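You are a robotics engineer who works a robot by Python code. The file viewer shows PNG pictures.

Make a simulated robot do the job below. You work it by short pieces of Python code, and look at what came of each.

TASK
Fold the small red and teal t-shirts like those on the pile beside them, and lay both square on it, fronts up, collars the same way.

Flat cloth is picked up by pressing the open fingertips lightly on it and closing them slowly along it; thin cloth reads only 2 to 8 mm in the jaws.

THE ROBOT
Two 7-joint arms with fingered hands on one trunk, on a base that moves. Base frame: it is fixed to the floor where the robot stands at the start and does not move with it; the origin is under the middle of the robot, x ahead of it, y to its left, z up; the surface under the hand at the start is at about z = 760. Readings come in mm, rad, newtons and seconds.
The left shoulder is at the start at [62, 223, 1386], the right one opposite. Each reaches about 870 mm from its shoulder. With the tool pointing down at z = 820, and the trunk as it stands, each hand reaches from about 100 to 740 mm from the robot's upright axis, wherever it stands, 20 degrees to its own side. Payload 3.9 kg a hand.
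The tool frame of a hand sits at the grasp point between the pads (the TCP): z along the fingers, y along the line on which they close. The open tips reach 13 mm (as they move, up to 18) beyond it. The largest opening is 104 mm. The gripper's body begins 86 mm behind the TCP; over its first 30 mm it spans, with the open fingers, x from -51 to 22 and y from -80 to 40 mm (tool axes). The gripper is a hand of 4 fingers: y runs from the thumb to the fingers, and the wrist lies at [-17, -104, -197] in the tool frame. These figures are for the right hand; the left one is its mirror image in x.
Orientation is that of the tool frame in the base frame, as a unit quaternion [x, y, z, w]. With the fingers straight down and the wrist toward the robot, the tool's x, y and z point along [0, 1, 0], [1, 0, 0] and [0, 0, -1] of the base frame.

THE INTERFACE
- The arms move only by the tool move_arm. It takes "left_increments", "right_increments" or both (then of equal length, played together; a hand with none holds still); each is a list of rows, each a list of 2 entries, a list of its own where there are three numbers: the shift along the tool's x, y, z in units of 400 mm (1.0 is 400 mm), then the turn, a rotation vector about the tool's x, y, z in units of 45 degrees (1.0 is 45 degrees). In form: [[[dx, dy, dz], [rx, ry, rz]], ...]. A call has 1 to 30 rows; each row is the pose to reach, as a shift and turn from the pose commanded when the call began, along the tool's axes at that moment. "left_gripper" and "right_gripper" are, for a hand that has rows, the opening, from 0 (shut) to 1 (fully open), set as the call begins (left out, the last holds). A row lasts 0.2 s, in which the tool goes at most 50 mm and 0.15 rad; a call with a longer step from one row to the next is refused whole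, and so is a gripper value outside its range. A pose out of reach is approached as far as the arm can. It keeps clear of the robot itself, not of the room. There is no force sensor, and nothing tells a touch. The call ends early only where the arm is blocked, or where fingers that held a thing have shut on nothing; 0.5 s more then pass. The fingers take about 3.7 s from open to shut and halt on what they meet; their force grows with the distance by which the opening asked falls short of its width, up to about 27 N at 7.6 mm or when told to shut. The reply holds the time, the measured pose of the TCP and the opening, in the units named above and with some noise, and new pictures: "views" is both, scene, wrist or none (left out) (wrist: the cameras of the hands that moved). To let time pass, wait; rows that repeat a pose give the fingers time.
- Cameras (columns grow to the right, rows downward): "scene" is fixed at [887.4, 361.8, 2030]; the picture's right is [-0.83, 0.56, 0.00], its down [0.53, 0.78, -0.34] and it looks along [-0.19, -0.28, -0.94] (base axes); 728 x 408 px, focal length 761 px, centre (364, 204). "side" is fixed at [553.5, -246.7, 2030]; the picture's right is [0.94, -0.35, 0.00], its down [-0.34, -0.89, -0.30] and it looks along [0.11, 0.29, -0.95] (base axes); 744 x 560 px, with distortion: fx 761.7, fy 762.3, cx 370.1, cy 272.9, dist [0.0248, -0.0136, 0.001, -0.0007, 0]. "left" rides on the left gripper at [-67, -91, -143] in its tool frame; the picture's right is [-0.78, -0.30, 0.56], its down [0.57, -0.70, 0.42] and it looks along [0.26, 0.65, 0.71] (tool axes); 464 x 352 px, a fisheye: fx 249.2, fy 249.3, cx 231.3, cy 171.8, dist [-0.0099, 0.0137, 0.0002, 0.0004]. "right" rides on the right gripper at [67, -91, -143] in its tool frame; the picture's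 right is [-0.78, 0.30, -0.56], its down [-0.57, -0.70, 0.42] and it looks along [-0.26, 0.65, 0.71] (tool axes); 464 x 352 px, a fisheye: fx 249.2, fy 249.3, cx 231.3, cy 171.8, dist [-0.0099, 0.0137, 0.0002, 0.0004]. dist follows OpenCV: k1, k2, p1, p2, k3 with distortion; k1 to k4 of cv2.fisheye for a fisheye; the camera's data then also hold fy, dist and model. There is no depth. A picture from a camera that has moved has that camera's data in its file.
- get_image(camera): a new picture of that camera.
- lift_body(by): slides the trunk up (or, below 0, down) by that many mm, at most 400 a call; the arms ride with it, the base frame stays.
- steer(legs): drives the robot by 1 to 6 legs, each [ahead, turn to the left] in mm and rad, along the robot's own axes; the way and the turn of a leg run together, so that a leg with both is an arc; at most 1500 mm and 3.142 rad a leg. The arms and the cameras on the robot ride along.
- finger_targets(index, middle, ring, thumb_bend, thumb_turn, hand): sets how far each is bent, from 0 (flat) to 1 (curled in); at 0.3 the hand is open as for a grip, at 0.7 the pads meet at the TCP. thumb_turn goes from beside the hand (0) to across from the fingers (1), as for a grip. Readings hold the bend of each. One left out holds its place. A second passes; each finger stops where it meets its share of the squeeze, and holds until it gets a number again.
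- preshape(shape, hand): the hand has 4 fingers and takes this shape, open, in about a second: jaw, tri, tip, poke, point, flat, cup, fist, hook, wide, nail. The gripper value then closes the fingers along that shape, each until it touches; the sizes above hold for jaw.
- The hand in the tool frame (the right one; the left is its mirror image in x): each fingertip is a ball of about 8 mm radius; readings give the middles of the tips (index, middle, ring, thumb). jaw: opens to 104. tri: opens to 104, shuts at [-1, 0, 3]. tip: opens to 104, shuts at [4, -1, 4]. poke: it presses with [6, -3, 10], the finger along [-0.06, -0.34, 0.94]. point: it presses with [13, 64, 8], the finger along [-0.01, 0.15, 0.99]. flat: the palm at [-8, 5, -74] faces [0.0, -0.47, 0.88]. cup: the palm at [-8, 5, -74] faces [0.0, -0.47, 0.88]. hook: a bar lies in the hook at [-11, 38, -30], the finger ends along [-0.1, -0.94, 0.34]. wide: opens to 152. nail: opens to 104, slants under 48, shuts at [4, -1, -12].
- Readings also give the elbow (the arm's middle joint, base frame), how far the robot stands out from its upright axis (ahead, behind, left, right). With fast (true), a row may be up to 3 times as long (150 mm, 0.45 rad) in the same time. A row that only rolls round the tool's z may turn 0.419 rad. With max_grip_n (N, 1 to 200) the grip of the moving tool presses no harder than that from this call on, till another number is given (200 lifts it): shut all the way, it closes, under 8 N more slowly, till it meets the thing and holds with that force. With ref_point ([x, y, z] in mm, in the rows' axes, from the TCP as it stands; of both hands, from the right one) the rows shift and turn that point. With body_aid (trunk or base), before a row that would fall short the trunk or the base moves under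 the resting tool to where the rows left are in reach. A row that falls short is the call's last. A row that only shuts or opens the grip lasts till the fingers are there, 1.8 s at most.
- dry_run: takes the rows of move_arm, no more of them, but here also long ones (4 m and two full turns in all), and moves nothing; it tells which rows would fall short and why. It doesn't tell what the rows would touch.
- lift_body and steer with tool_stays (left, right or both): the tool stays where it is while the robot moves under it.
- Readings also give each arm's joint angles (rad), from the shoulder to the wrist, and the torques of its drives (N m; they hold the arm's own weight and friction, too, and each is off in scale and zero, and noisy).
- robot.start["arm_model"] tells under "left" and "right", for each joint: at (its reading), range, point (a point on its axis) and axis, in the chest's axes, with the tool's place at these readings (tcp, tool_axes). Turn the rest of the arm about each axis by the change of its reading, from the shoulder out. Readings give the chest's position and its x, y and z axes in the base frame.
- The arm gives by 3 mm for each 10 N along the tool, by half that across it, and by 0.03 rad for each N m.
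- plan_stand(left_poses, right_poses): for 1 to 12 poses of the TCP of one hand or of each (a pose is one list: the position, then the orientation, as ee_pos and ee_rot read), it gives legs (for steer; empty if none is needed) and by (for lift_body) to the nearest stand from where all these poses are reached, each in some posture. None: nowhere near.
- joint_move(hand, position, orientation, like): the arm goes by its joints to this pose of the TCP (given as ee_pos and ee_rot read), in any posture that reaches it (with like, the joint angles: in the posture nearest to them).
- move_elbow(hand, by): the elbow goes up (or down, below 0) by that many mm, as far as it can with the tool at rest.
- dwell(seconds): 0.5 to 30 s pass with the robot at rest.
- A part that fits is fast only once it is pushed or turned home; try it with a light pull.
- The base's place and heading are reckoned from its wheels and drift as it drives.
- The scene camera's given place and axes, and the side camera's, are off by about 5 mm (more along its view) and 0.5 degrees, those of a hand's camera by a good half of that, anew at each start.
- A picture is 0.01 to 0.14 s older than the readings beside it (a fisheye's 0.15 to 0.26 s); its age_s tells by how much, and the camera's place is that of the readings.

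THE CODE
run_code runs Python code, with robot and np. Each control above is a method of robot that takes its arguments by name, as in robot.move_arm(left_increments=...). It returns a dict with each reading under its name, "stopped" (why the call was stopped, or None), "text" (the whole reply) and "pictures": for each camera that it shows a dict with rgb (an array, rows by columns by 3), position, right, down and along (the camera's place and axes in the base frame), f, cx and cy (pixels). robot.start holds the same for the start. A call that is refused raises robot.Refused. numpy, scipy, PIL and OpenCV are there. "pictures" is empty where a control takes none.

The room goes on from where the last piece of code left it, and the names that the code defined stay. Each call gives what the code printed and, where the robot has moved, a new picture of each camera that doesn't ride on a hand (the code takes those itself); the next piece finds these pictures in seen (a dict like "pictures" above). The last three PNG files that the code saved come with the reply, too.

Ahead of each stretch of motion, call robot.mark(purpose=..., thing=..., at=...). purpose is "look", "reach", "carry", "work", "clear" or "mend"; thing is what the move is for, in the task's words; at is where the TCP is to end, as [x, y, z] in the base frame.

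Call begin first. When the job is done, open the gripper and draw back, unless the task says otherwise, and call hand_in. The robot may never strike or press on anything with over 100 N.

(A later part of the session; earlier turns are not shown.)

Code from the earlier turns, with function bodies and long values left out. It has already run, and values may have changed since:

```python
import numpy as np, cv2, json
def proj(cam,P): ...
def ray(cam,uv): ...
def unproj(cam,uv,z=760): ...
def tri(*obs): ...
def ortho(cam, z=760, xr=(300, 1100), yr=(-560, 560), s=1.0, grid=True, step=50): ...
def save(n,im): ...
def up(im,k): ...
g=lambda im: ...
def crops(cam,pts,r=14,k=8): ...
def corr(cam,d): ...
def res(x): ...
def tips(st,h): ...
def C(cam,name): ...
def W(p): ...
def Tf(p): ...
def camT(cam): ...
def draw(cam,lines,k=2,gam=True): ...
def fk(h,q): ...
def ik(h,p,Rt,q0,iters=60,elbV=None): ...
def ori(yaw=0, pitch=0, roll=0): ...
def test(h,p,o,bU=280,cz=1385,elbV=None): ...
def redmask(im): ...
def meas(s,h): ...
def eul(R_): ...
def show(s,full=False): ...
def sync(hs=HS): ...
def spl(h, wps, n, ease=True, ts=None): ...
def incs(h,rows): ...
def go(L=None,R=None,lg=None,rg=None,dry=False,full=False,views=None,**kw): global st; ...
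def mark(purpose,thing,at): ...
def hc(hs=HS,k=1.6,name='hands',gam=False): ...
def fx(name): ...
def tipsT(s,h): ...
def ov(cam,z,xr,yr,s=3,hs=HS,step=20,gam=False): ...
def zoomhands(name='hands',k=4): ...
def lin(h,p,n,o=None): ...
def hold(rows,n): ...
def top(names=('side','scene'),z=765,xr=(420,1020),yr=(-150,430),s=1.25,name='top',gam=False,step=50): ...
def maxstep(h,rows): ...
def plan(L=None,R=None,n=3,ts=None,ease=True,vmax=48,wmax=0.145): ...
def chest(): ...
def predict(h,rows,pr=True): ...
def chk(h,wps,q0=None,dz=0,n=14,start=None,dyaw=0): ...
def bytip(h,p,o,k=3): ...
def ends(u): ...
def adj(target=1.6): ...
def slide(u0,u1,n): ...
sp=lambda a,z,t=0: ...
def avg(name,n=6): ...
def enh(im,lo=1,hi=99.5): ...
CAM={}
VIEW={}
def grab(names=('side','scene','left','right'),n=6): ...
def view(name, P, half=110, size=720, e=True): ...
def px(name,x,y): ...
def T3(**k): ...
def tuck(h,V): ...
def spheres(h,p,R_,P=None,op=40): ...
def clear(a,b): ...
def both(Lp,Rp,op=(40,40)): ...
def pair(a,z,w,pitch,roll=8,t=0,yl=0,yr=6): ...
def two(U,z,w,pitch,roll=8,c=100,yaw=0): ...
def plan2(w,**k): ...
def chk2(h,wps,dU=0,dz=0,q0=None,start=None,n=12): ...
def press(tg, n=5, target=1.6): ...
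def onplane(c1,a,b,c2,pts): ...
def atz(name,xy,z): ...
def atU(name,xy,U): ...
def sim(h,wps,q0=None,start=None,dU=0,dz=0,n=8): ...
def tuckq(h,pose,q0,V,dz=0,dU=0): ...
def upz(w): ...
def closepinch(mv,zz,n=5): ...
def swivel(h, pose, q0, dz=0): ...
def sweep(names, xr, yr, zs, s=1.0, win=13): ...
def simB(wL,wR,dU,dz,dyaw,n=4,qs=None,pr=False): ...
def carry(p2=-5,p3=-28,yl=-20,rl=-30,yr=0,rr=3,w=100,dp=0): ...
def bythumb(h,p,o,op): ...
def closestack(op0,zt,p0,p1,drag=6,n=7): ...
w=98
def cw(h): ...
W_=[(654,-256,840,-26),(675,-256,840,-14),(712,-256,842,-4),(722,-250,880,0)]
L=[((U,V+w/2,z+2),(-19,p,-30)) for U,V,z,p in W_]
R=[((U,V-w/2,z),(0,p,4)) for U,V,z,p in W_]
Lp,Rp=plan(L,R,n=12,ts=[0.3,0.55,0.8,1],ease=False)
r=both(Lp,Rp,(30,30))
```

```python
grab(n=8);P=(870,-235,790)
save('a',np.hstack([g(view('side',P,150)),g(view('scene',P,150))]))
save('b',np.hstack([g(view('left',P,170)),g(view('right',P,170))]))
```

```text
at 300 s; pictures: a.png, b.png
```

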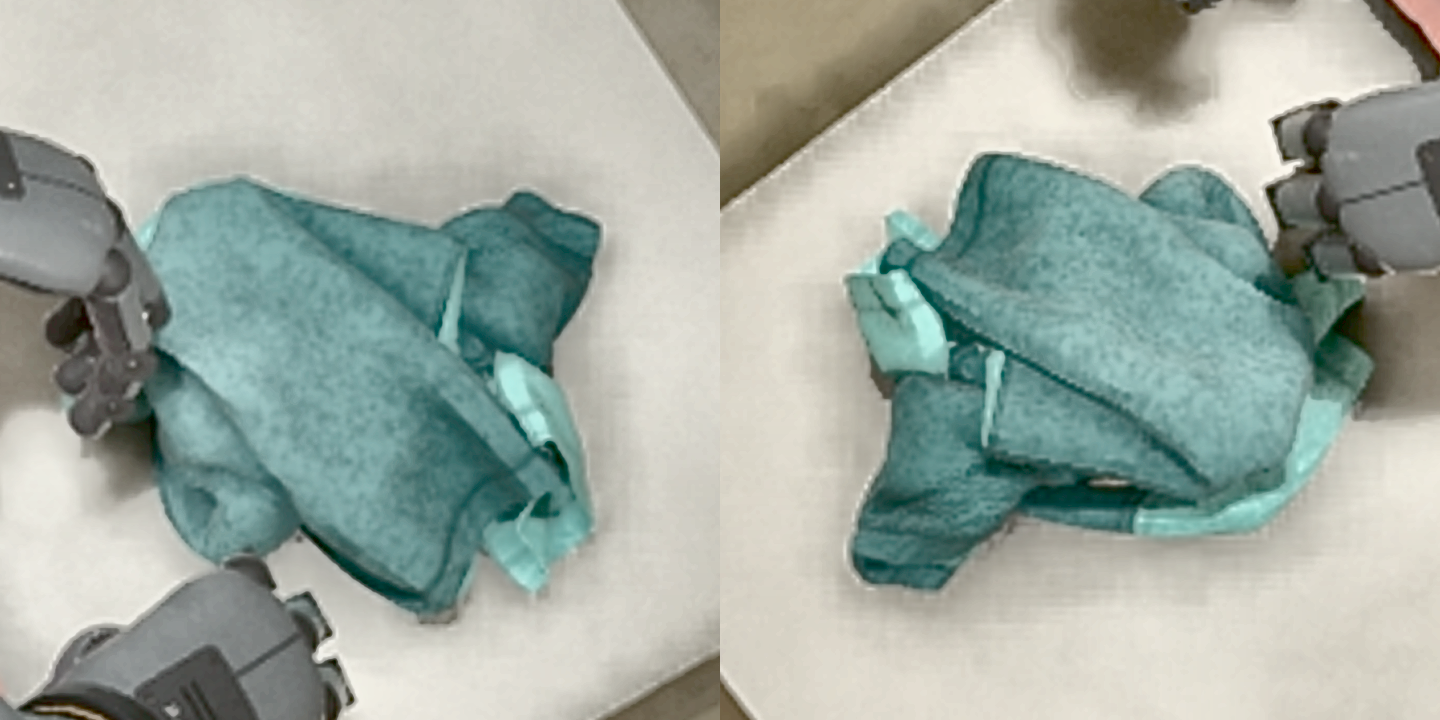

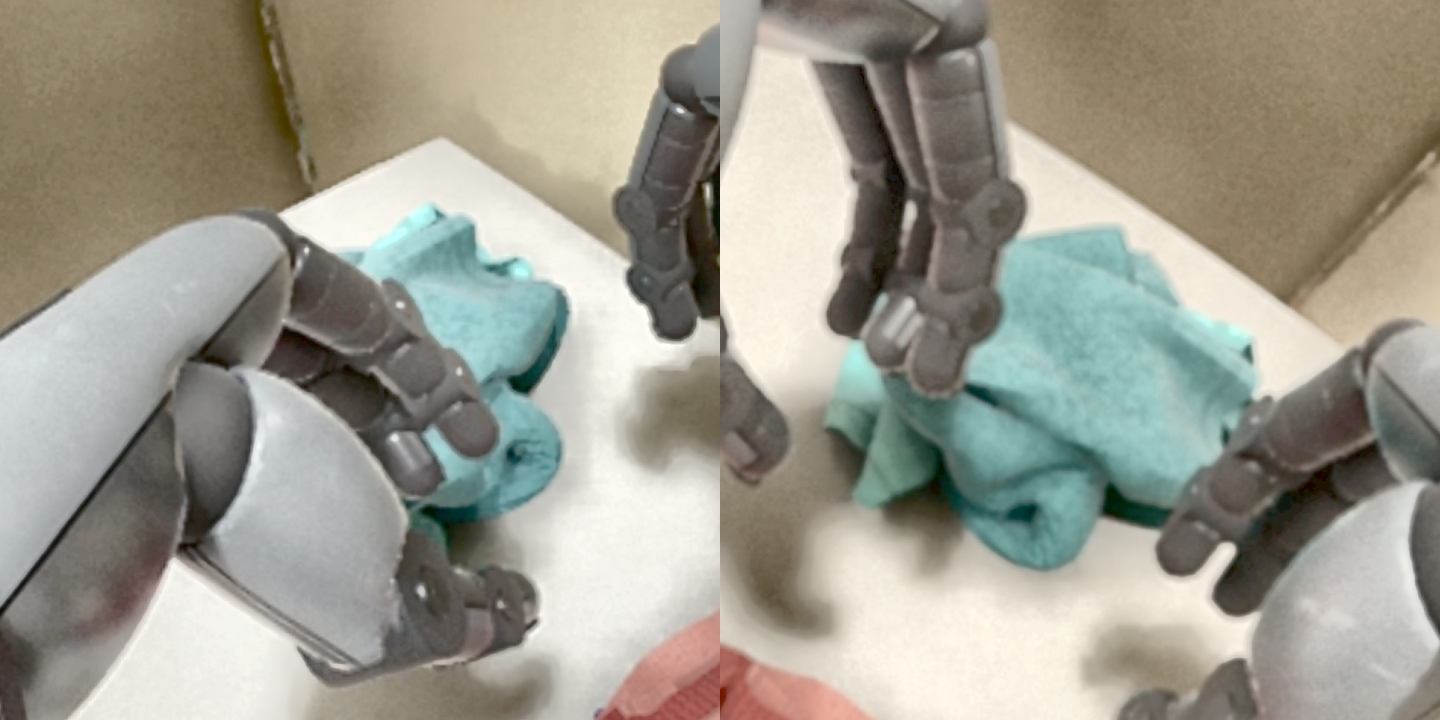

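```python
mark('reach','teal t-shirt',(950,-90,880))
st=robot.steer(legs=[[0,float(np.radians(18.2))],[172,0]]);sync();show(st,True);print(chest())
grab(n=8);P=(870,-235,790)
save('a',np.hstack([g(view('side',P,150)),g(view('scene',P,150))]))
save('b',np.hstack([ortho(CAM[c],z=825,xr=(430,720),yr=(-390,-140),s=2.8,step=20) for c in ('side','scene')]))
hc()
```

```text
t 302.8 stopped None chest z 1343.0
left [924.8  14.9 882.4] [ -0.   -0.1 -30.1] d [0. 0. 0.] open 31.9 elb [ 510.  270. 1114.] bend [0.58, 0.58, 0.58, 0.58, 1.0]
   tips [[-9.2, 23.9, 4.8], [11.0, 23.1, 4.9], [31.5, 23.7, 0.6], [-0.2, -24.2, 2.7]] tq [16.11, 0.75, 4.87, 6.99, -0.94, 0.87, -0.01] q [0.545, 0.286, -0.738, 1.187, 0.499, -0.621, 0.881]
right [956.1 -78.  880.6] [18.8  0.1  3.9] d [0. 0. 0.] open 32.1 elb [ 539. -250. 1130.] bend [0.58, 0.58, 0.58, 0.57, 1.0]
   tips [[9.6, 23.4, 4.0], [-11.0, 23.1, 4.6], [-31.8, 24.2, 0.9], [0.0, -25.2, 3.2]] tq [13.32, 2.2, 6.13, 7.11, -0.89, 0.93, -0.09] q [0.637, 0.237, -0.597, 1.047, 0.445, -0.82, 0.29]
(array([ 262.778,   -1.199, 1343.   ]), array([[ 1.   , -0.011, -0.   ],
       [ 0.011,  1.   ,  0.   ],
       [ 0.   ,  0.   ,  1.   ]]))
at 303 s; pictures: scene, side, a.png, b.png, hands.png
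```

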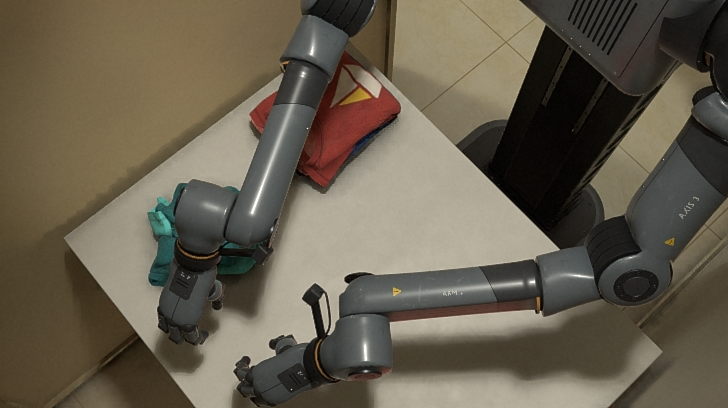

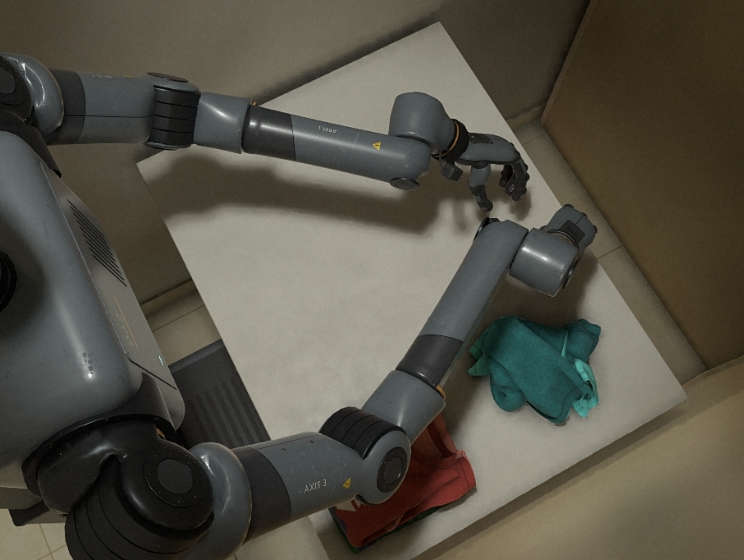

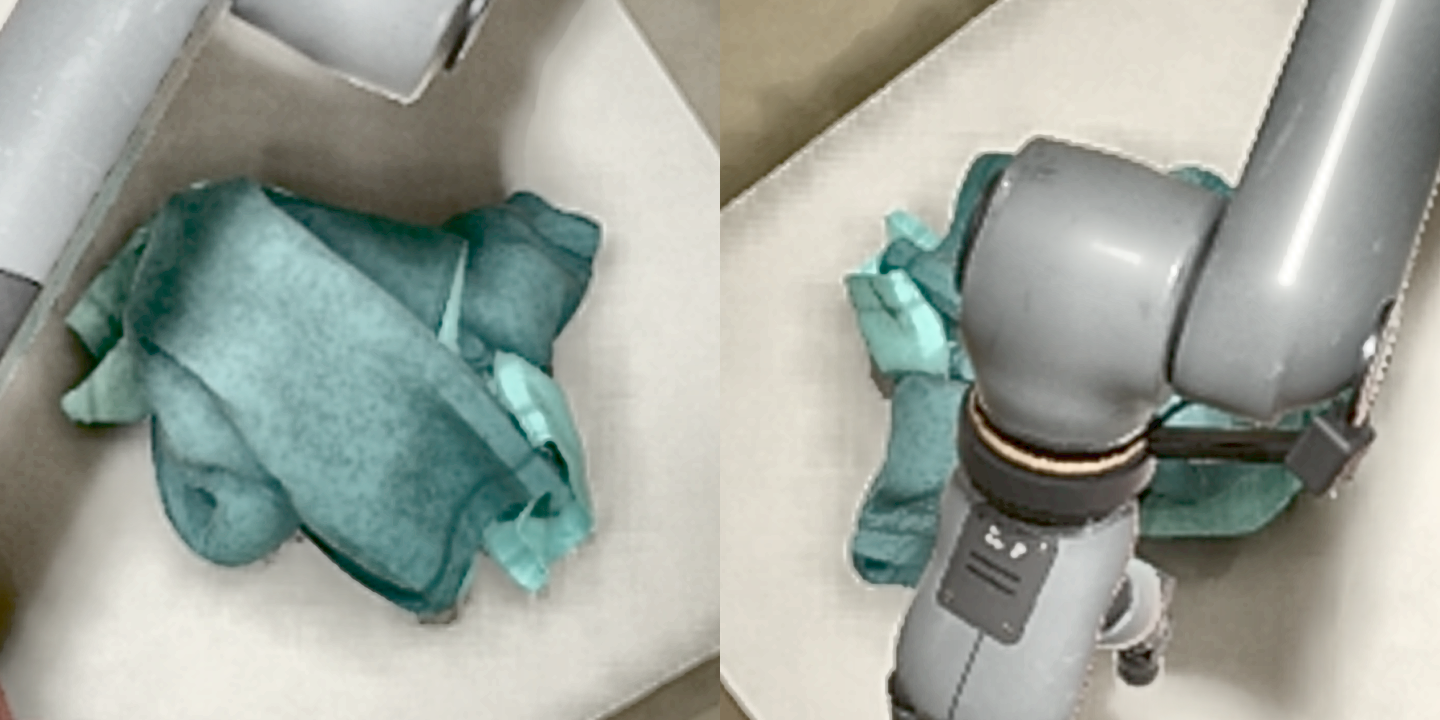

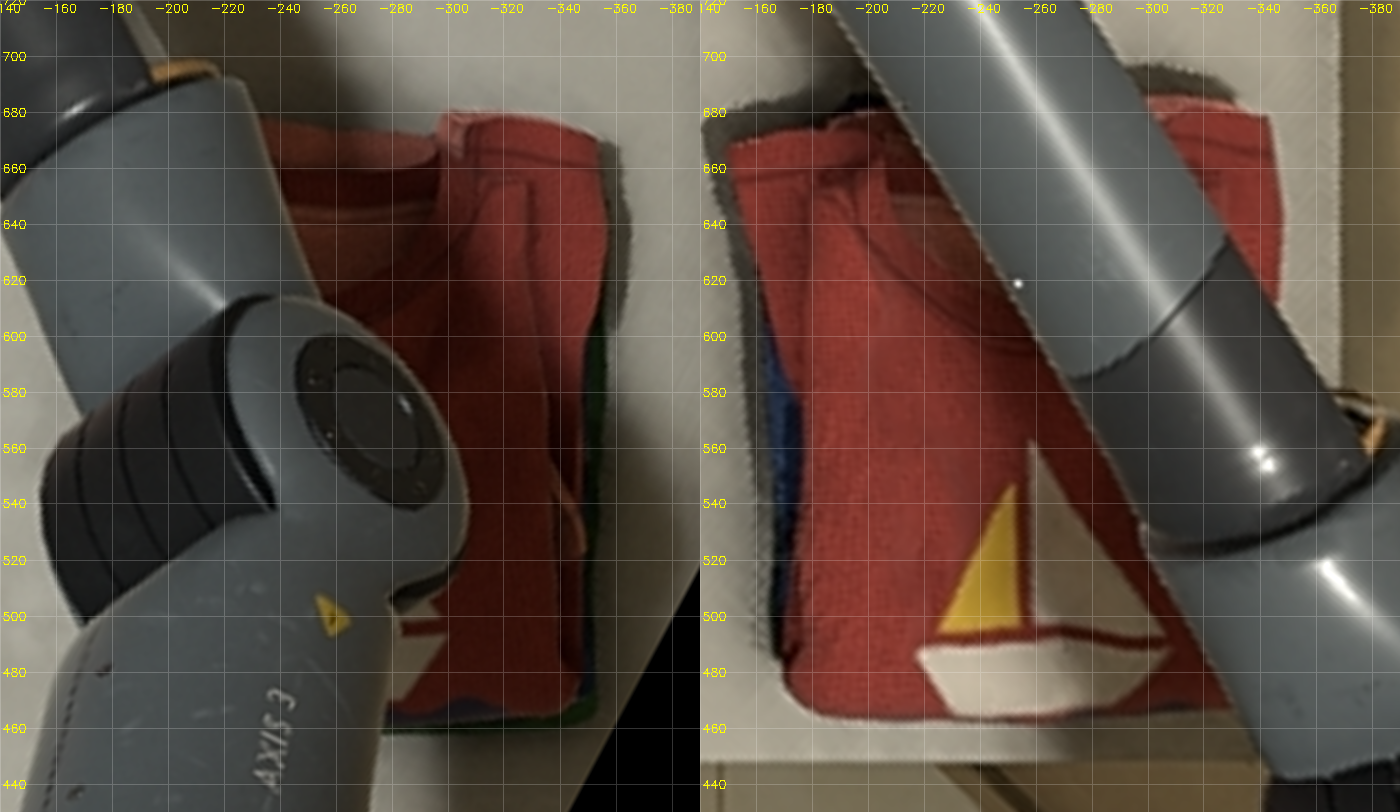

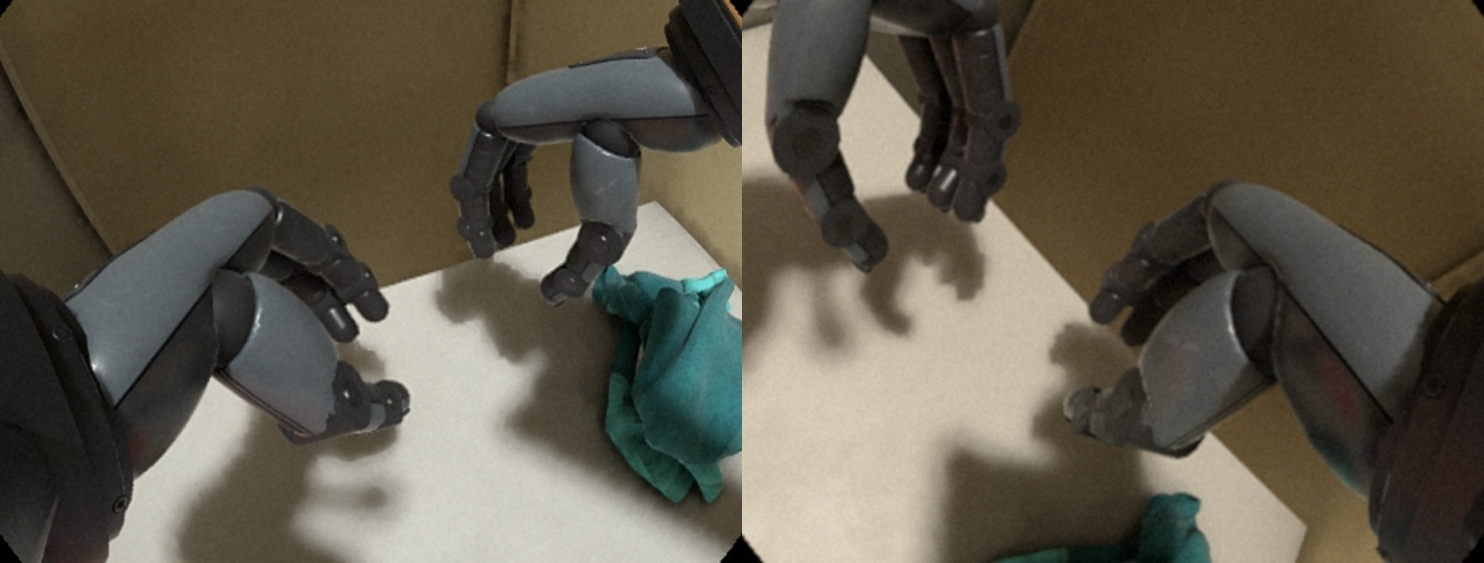

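```python
grab(('left','right','side'),n=12)
im=CAM['left']['rgb'][150:330,350:464];im2=CAM['right']['rgb'][295:352,140:320]
save('a',g(enh(up(im,6))));save('b',g(enh(up(im2,7))))
save('c',g(view('side',(950,-260,790),80,size=900)))
```

```text
at 303 s; pictures: a.png, b.png, c.png
```

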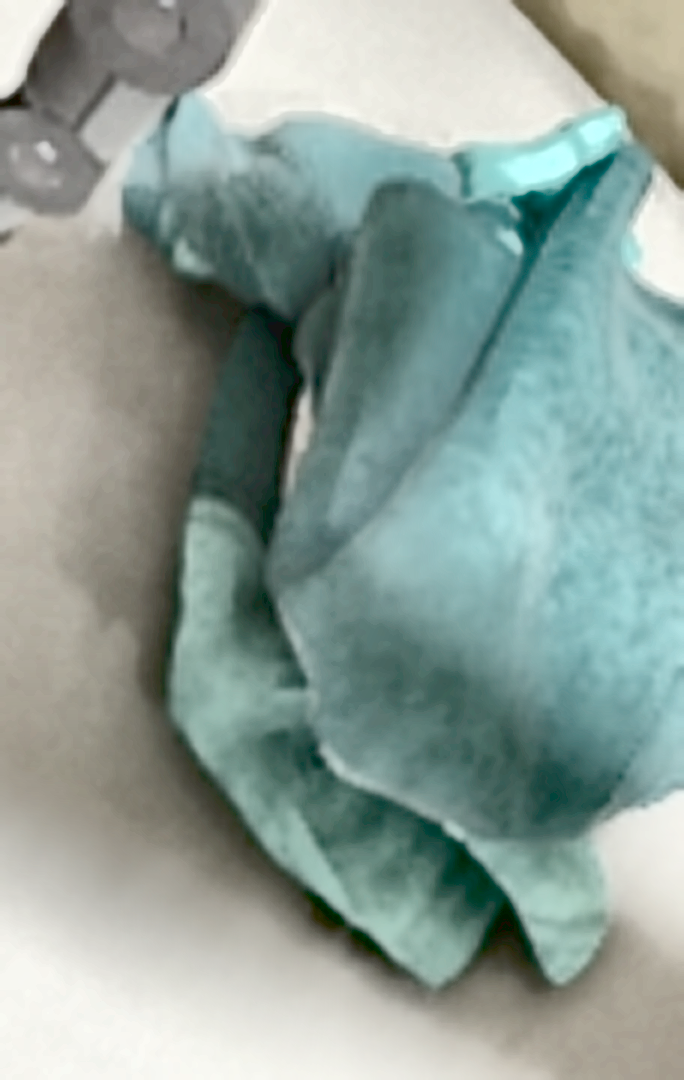

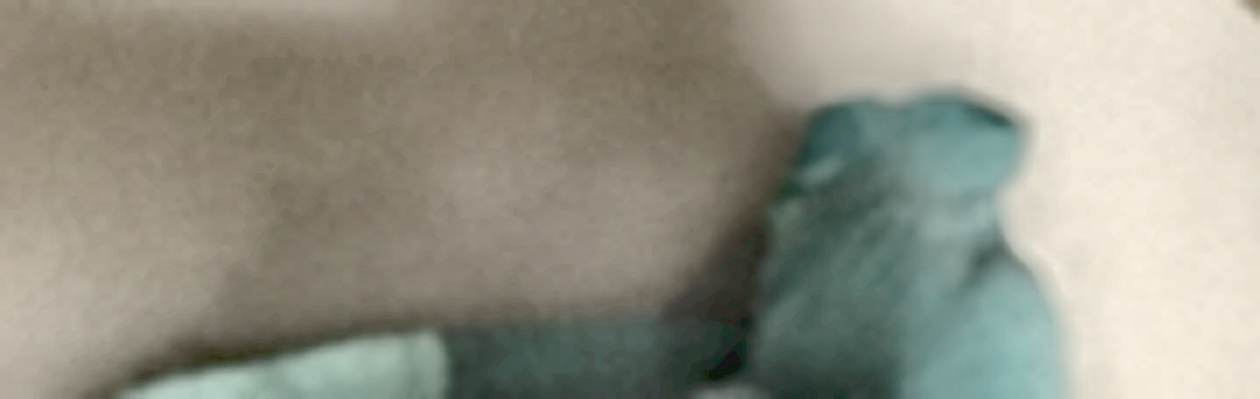

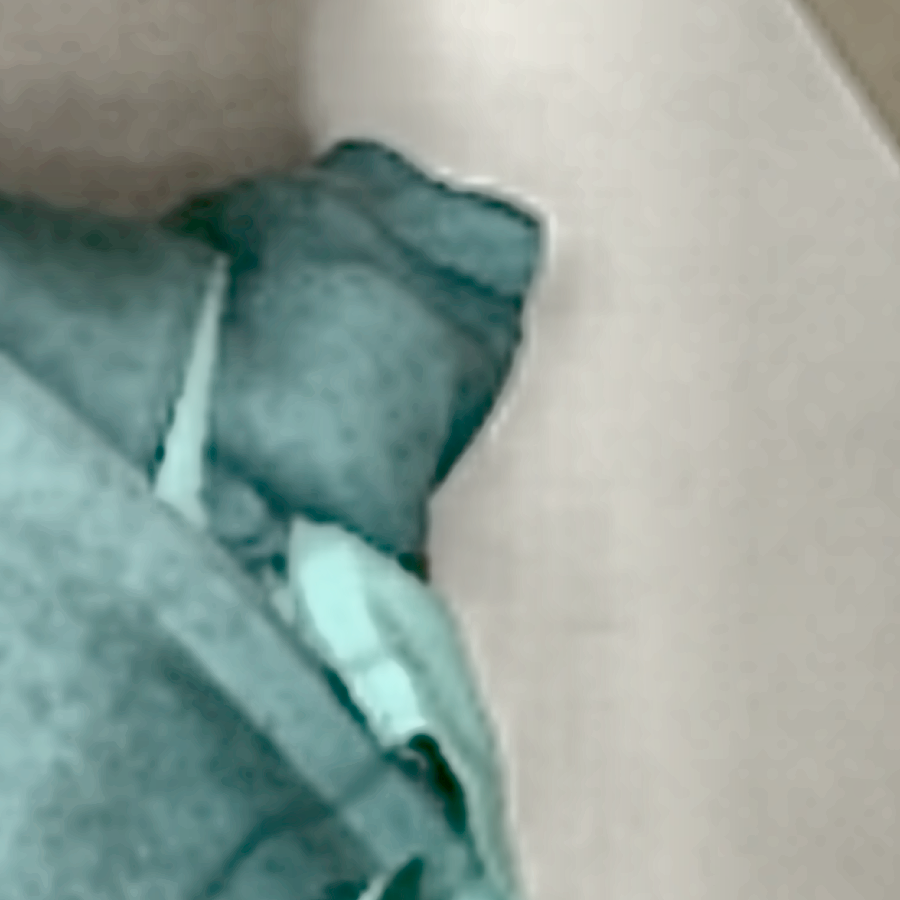

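```python
P=(870,-235,790)
save('a',np.hstack([g(view('side',P,150)),g(view('scene',P,150))]))
VIEW['left']=(6,350+57-0.42,150+90-0.42,684)
def pxl(x,y): return CAM['left'],(350+(x+0.5)/6-0.5,150+(y+0.5)/6-0.5)
print('A seam',tri(pxl(190,500),px('scene',1138,534)))
print('A kink',tri(pxl(172,710),px('scene',1258,528)))
print('A cuff1',tri(pxl(435,988),px('side',68,320)))
print('A cuff2',tri(pxl(560,985),px('side',64,410)))
print('B cuff hi',tri(pxl(615,112),px('side',548,445),px('scene',850,278)))
print('collar',tri(pxl(195,92),px('side',598,225),px('scene',858,575)))
save('b',np.hstack([g(enh(ortho(CAM[c],z=780,xr=(740,1040),yr=(-380,-110),s=2.6,step=20))) for c in ('side','scene')]))
D=85
L=[((880,-50,940),(5,0,-22)),((845,-128,845+D),(12,0,-18))]
R=[((950,-190,960),(5,0,2)),((935,-300,880+D),(-20,0,0))]
Lp,Rp=plan(L,R,n=8);r=both(Lp,Rp,(30,30));print(r)
```

```text
A seam (array([ 897.788, -169.008,  763.336]), [1.9064599840417076, 1.9064599840416403])
A kink (array([ 859.602, -139.945,  759.319]), [2.189163576793557, 2.1891635767933537])
A cuff1 (array([ 779.99, -161.3 ,  760.7 ]), [0.7689937209776014, 0.7689937209775086])
A cuff2 (array([ 760.562, -192.631,  756.523]), [0.48379678166611645, 0.48379678166596957])
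B cuff hi (array([ 913.021, -304.993,  820.579]), [2.342844437837085, 7.183225018417634, 9.044370844494585])
collar (array([ 989.782, -231.222,  775.65 ]), [3.770599183623259, 1.365020500387625, 4.3304238692612715])
left 9 rows; max err 0.0 0.00 outer elbow [ 506.  271. 1112.] outer wrist [ 817.  121. 1053.] end q [ 0.52 -0.04 -0.89  1.27 -0.17 -1.13  1.43]
right 9 rows; max err 0.0 0.00 outer elbow [ 489. -333. 1119.] outer wrist [ 831. -280. 1162.] end q [ 0.43  0.47 -0.33  1.44  0.15 -1.21  0.77]
hands 38 (row 0) left wall 118 right wall 36 lowest body z 887
(np.float64(38.017940182239215), np.float64(118.36289052865448), np.float64(35.9133080422979), np.float64(0.015474365293663219))
at 303 s; pictures: a.png, b.png
```

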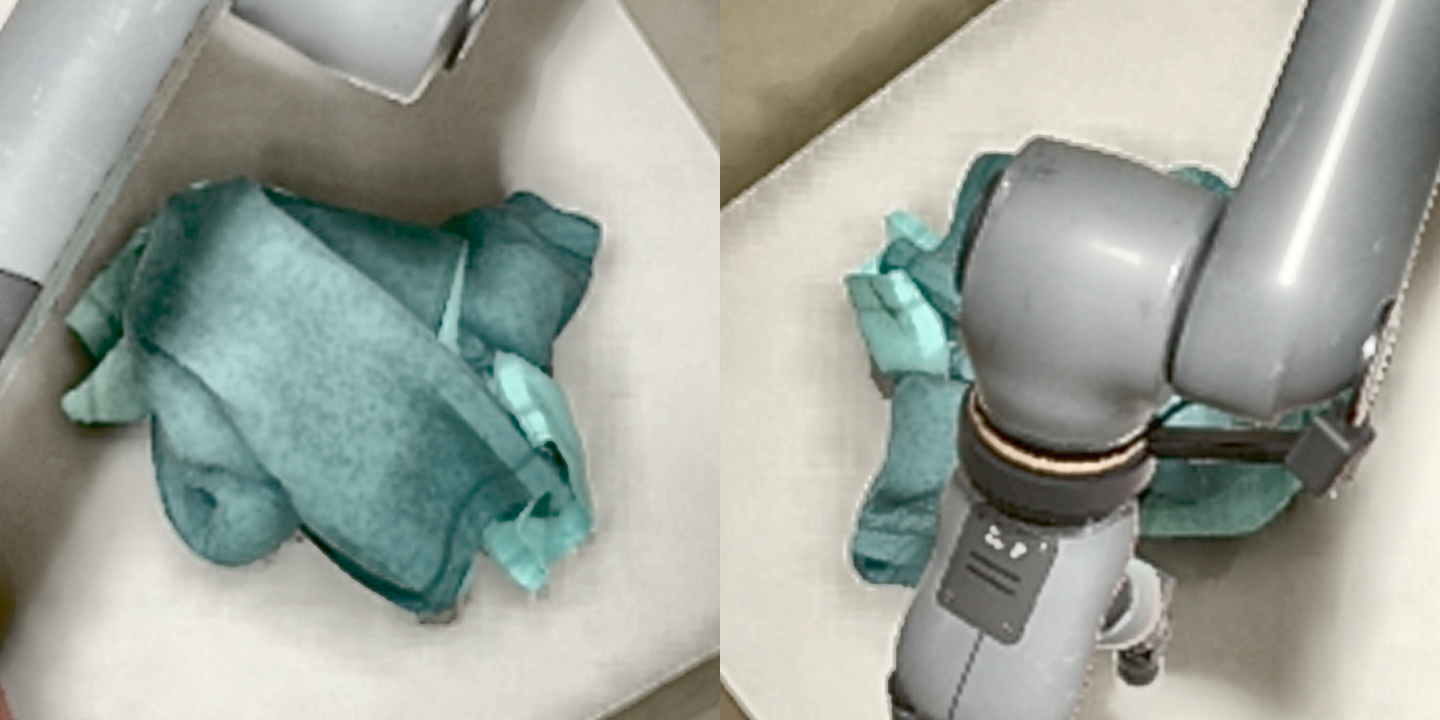

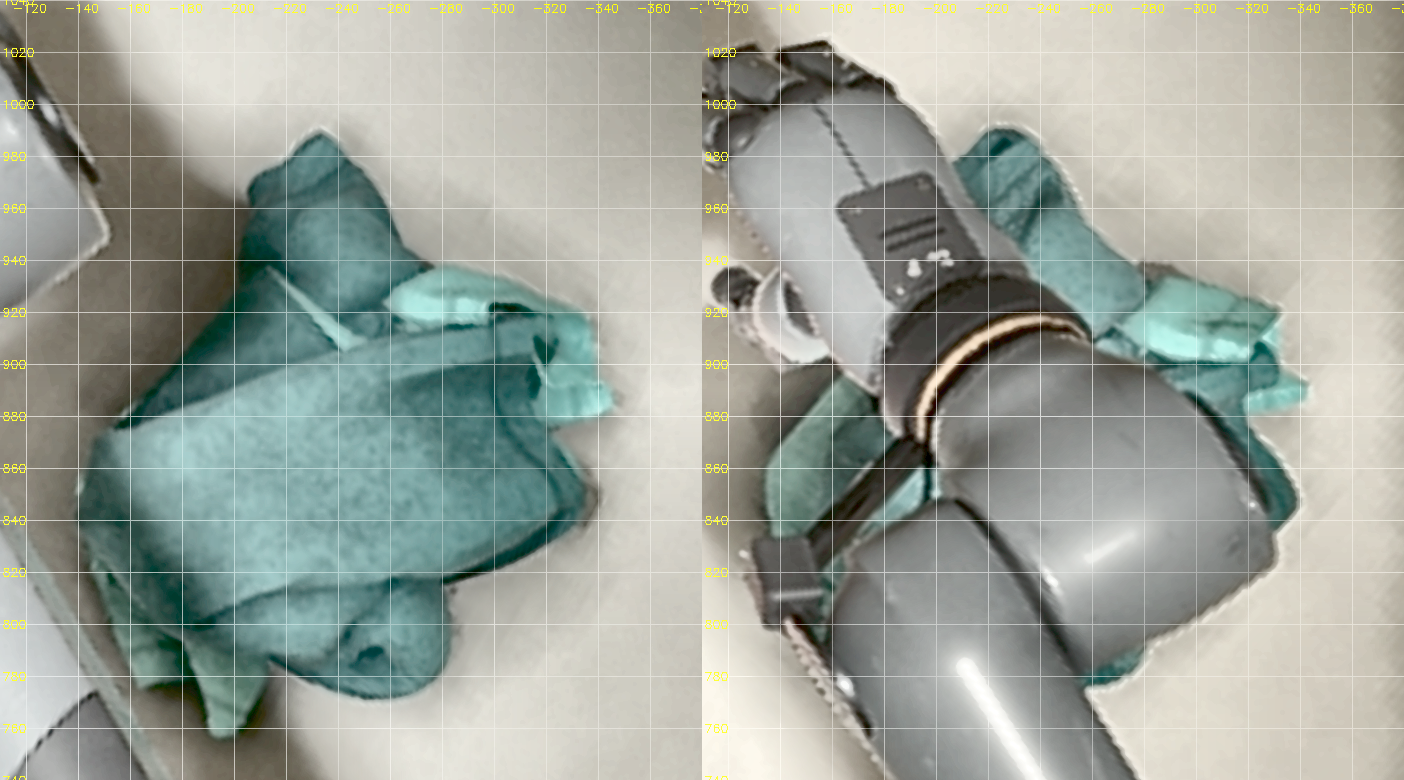

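```python
L=[((870,-45,935),(3,0,-24)),((812,-112,840+D),(5,0,-22))]
R=[((950,-190,960),(5,0,2)),((930,-298,875+D),(-18,0,0))]
Lp,Rp=plan(L,R,n=8);r=both(Lp,Rp,(30,30));print(r)
if r[0]>10 and r[1]>18 and r[2]>20 and r[3]<3:
    mark('reach','teal t-shirt sleeves',(930,-298,875))
    go(Lp,Rp,lg=0.32,rg=0.4)
    st=robot.lift_body(by=-D);sync();show(st,True)
    grab(n=5)
    save('a',np.hstack([g(view('left',(830,-170,780),110)),g(view('right',(925,-300,800),90))]))
    hc(gam=True)
```

```text
left 8 rows; max err 0.0 0.00 outer elbow [ 505.  271. 1111.] outer wrist [ 815.  121. 1053.] end q [ 0.38  0.08 -0.9   1.48 -0.12 -1.04  1.31]
right 8 rows; max err 0.0 0.00 outer elbow [ 484. -336. 1116.] outer wrist [ 825. -282. 1157.] end q [ 0.41  0.48 -0.33  1.46  0.16 -1.19  0.74]
hands 38 (row 0) left wall 118 right wall 33 lowest body z 888
(np.float64(38.03405921512339), np.float64(118.29157432719336), np.float64(33.13237786079628), np.float64(0.02228415183680375))
t 305.6 stopped None chest z 1342.8
left [ 812.8 -110.8  925.1] [  4.7   0.1 -22.1] d [0.8 1.2 0.1] open 33.2 elb [ 488.  245. 1096.] bend [0.57, 0.57, 0.57, 0.57, 1.0]
right [ 930.1 -298.3  959.5] [-18.   -0.2  -0. ] d [ 0.1 -0.3 -0.5] open 40.9 elb [ 484. -333. 1115.] bend [0.54, 0.54, 0.54, 0.55, 1.0]
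t 307.2 stopped None chest z 1258.6
left [ 812.6 -110.1  840.7] [  4.7   0.1 -22.1] d [0. 0. 0.] open 33.2 elb [ 488.  245. 1012.] bend [0.57, 0.57, 0.57, 0.57, 1.0]
   tips [[-9.2, 23.9, 4.8], [10.4, 24.3, 3.7], [31.4, 23.6, 1.0], [0.1, -24.8, 2.8]] tq [12.22, -3.52, 4.75, 6.95, -1.35, 0.64, 0.03] q [0.492, 0.202, -1.037, 1.511, -0.028, -1.038, 1.473]
right [ 929.7 -298.4  875.6] [-18.   -0.2  -0. ] d [0. 0. 0.] open 40.9 elb [ 484. -335. 1032.] bend [0.54, 0.54, 0.54, 0.55, 1.0]
   tips [[7.8, 27.6, 4.1], [-11.2, 28.8, 4.9], [-31.7, 28.4, 0.5], [-0.1, -28.2, 2.9]] tq [11.0, 6.51, 7.04, 7.06, -1.46, 0.87, -0.03] q [0.407, 0.475, -0.325, 1.454, 0.161, -1.194, 0.733]
at 307 s; pictures: scene, side, a.png, hands.png
```

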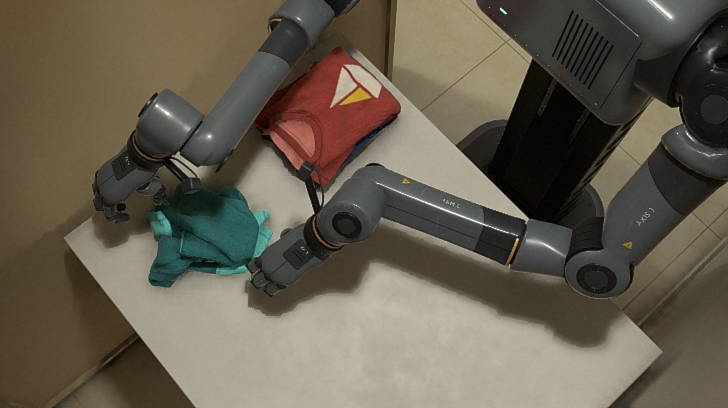

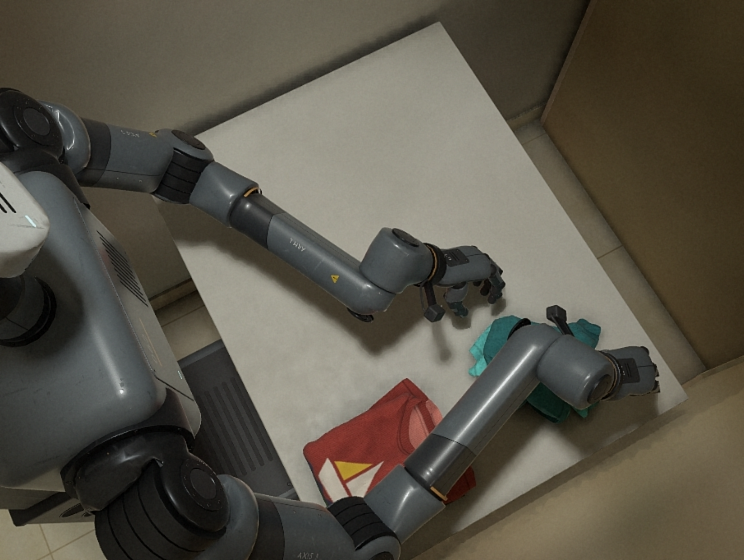

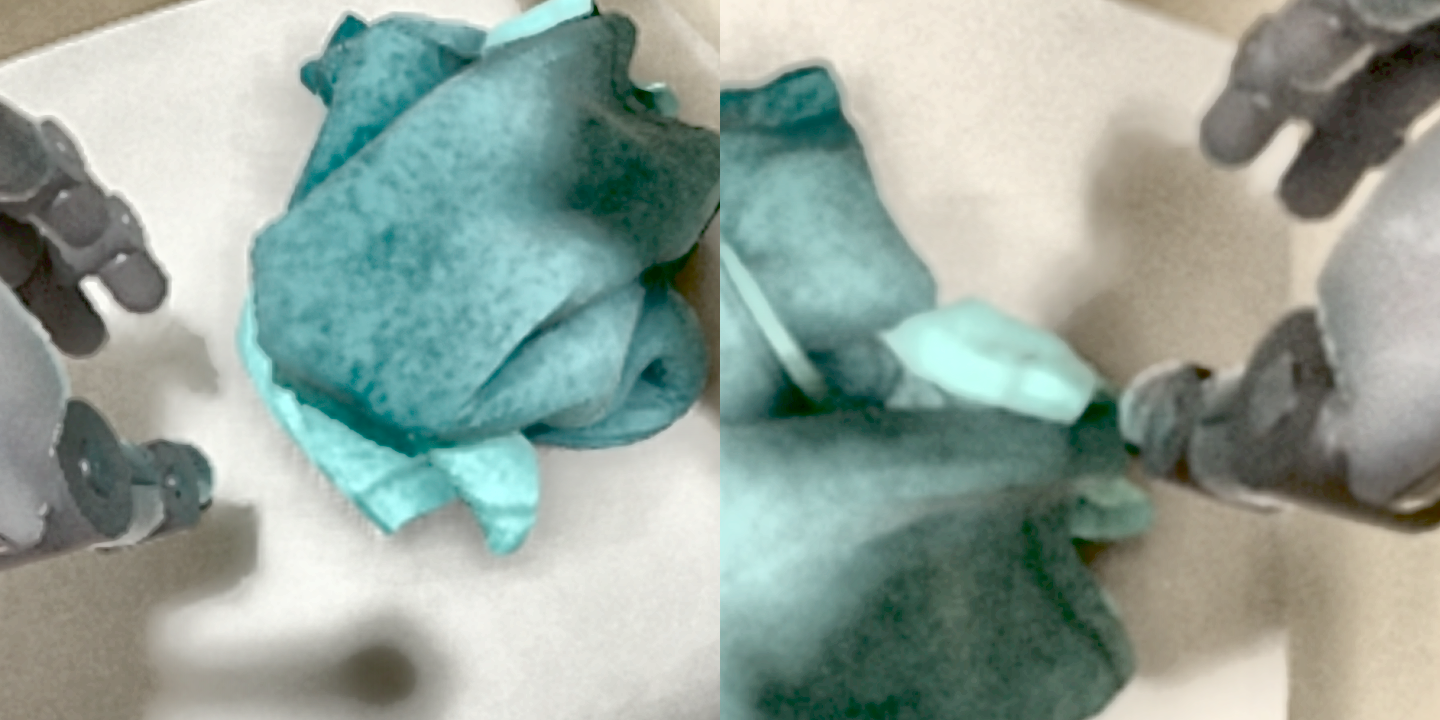

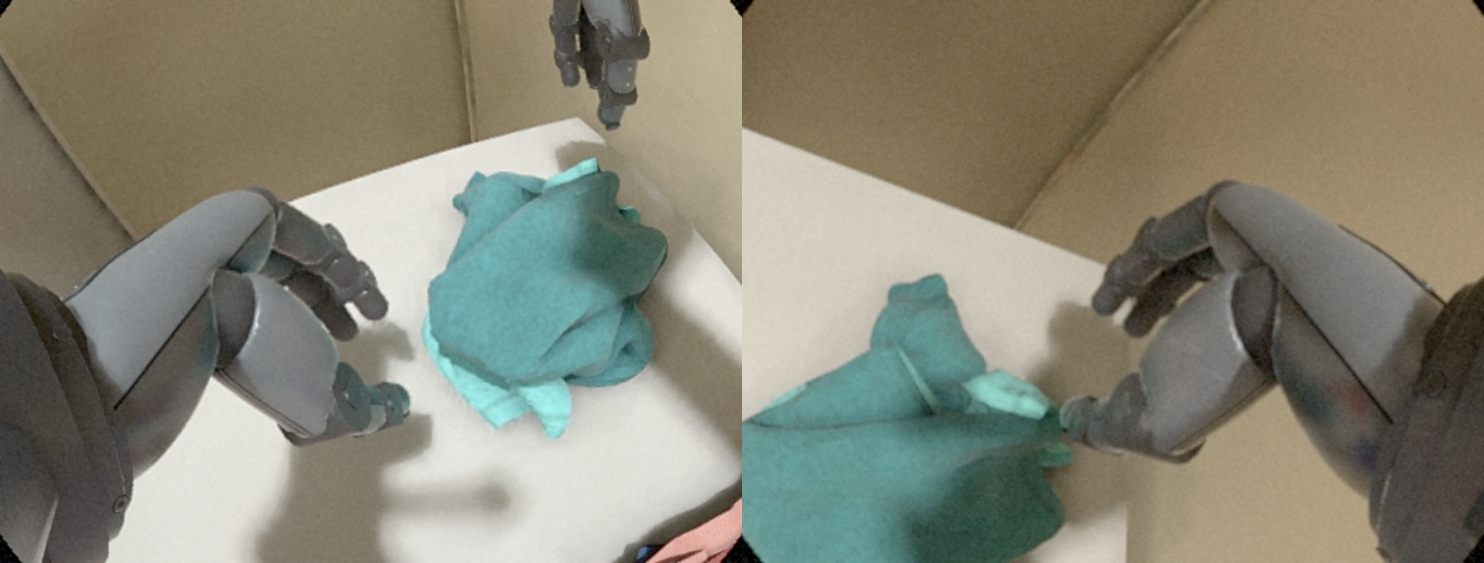

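```python
oL=(-62,0,-4);oR=(-15,0,0)
pL=np.array([777,-183,773.]);pR=np.array([906,-336,773.])
L=[((785,-165,825),(-45,0,-10)),(pL+[0,0,22],oL),(pL,oL)]
R=[((915,-332,850),(-16,0,0)),(pR+[0,-3,30],oR),(pR,oR)]
Lp,Rp=plan(L,R,n=8);r=both(Lp,Rp,(40,40));print(r)
def ovp(cam,z,xr,yr,poses,s=4):
    im=g(enh(ortho(cam,z=z,xr=xr,yr=yr,s=s,step=20))).copy()
    for h,p,o,op in poses:
        m=1 if h=='right' else -1;y=op/2+8
        for t in ([9*m,y,4],[-11*m,y,4],[-32*m,y,0],[0,-y,3]):
            t=p+ori(*o)@np.array(t);cv2.circle(im,(int((yr[1]-t[1])*s),int((xr[1]-t[0])*s)),int(8*s),(255,0,0),1)
    return im
save('a',np.hstack([ovp(CAM['left'],768,(720,880),(-260,-100),[('left',pL,oL,42)]),ovp(CAM['scene'],768,(720,880),(-260,-100),[('left',pL,oL,42)])]))
save('b',np.hstack([ovp(CAM['right'],768,(830,990),(-400,-240),[('right',pR,oR,41)]),ovp(CAM['scene'],768,(830,990),(-400,-240),[('right',pR,oR,41)])]))
```

```text
left 14 rows; max err 0.0 0.00 outer elbow [ 525.  253. 1038.] outer wrist [ 706.  -28. 1018.] end q [ 0.92  0.14 -1.4   1.16  0.88 -0.61  0.24]
right 14 rows; max err 0.0 0.00 outer elbow [ 458. -351. 1026.] outer wrist [ 801. -328. 1000.] end q [ 0.31  0.47 -0.34  1.27  0.16 -0.89  0.67]
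hands 29 (row 11) left wall 136 right wall 18 lowest body z 789
(np.float64(28.540328189084804), np.float64(135.63571876768282), np.float64(17.99190798435876), np.float64(0.016482013007623843))
at 307 s; pictures: a.png, b.png
```

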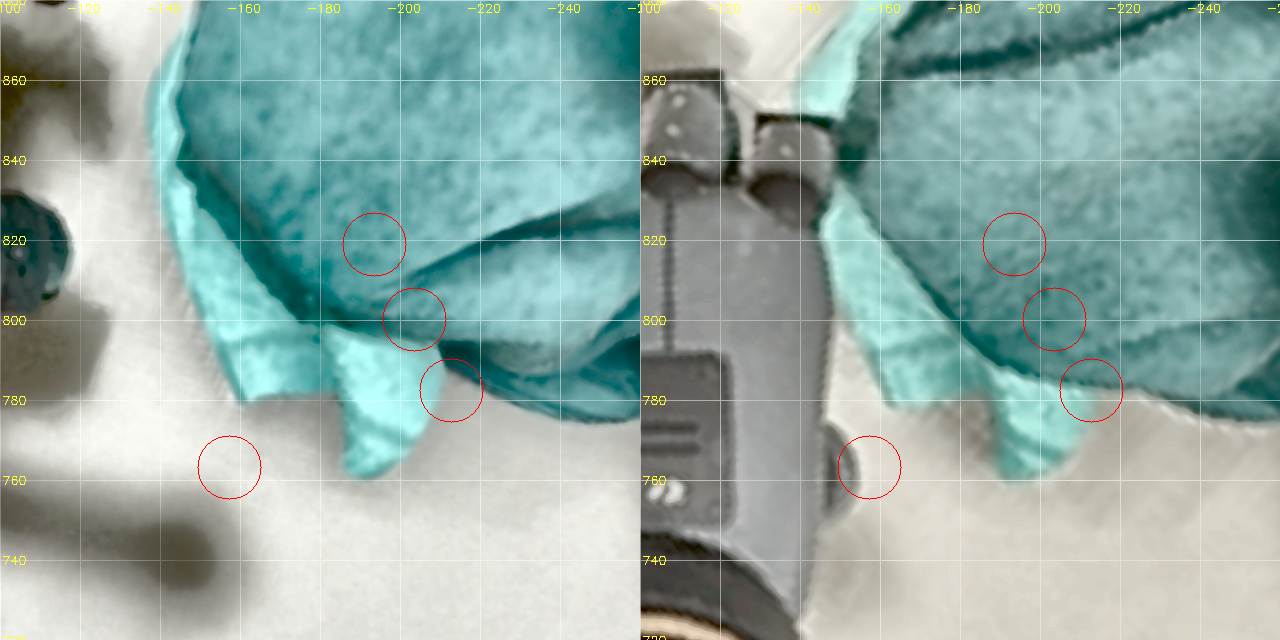

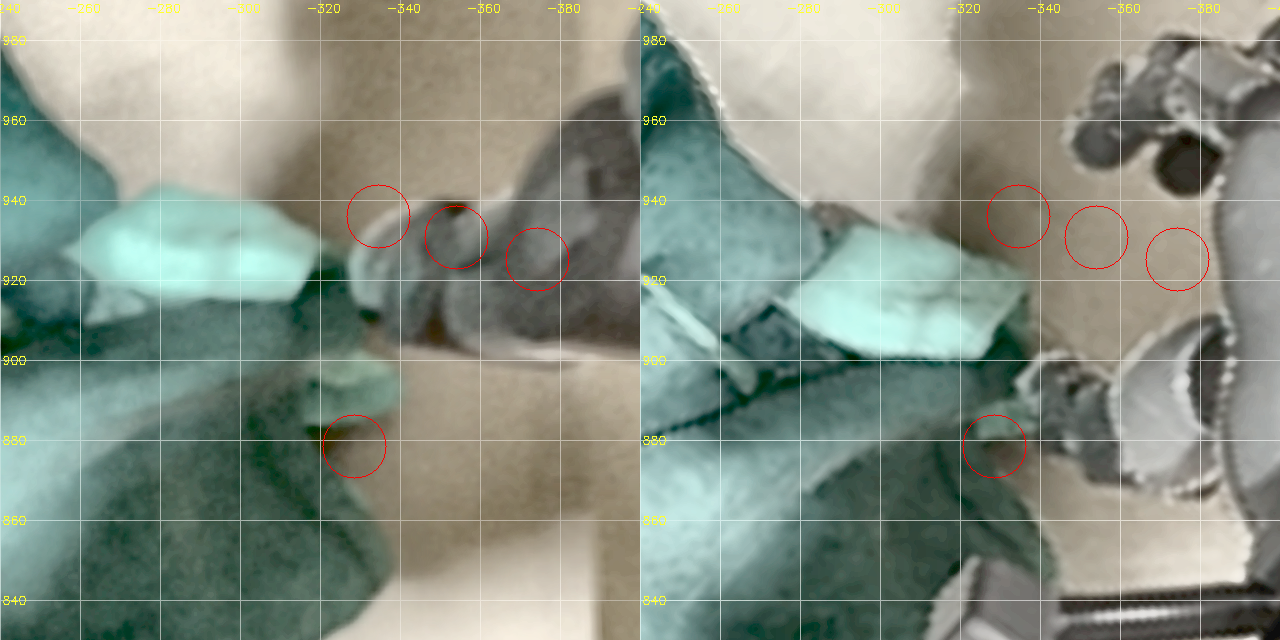

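```python
import time
grab()
a=view('side',(870,-240,790),half=130); b=view('scene',(870,-240,790),half=130)
print(type(a))
hc()
```

```text
<class 'numpy.ndarray'>
at 307 s; pictures: hands.png
```

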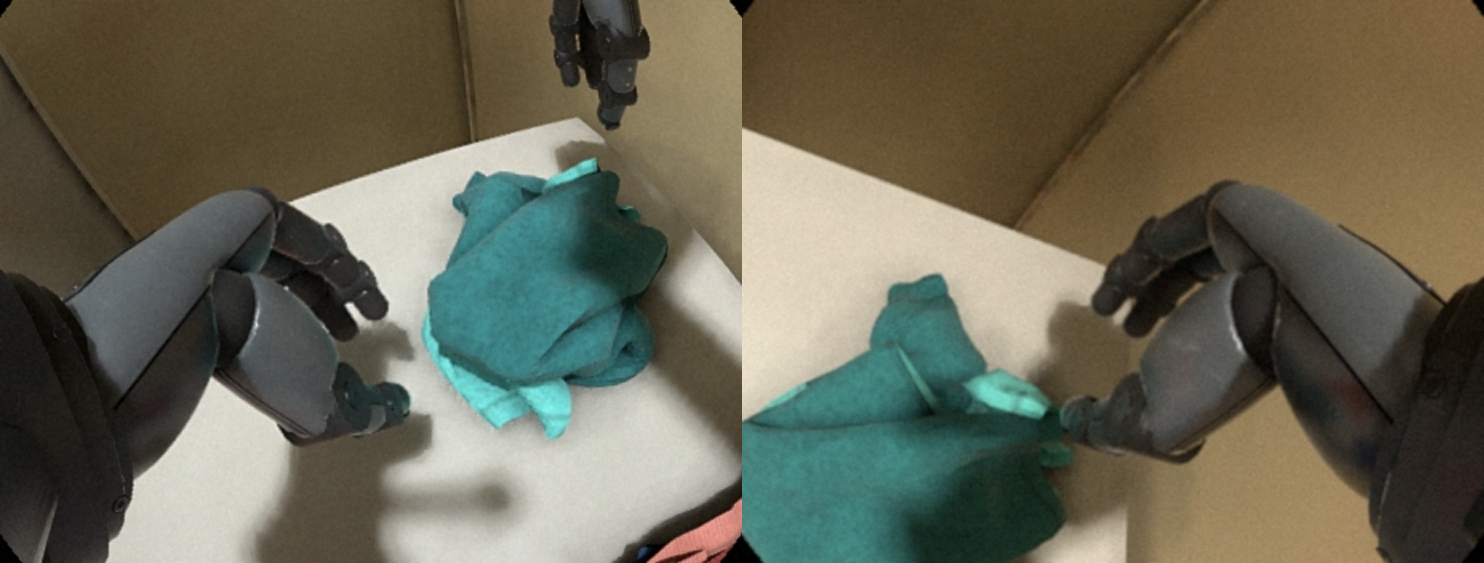

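```python
save('v1',np.hstack([g(a),g(b)]))
save('full',np.hstack([cv2.resize(CAM['side']['rgb'],(744,560)),cv2.resize(CAM['scene']['rgb'],(999,560))]))
```

```text
at 307 s; pictures: v1.png, full.png
```

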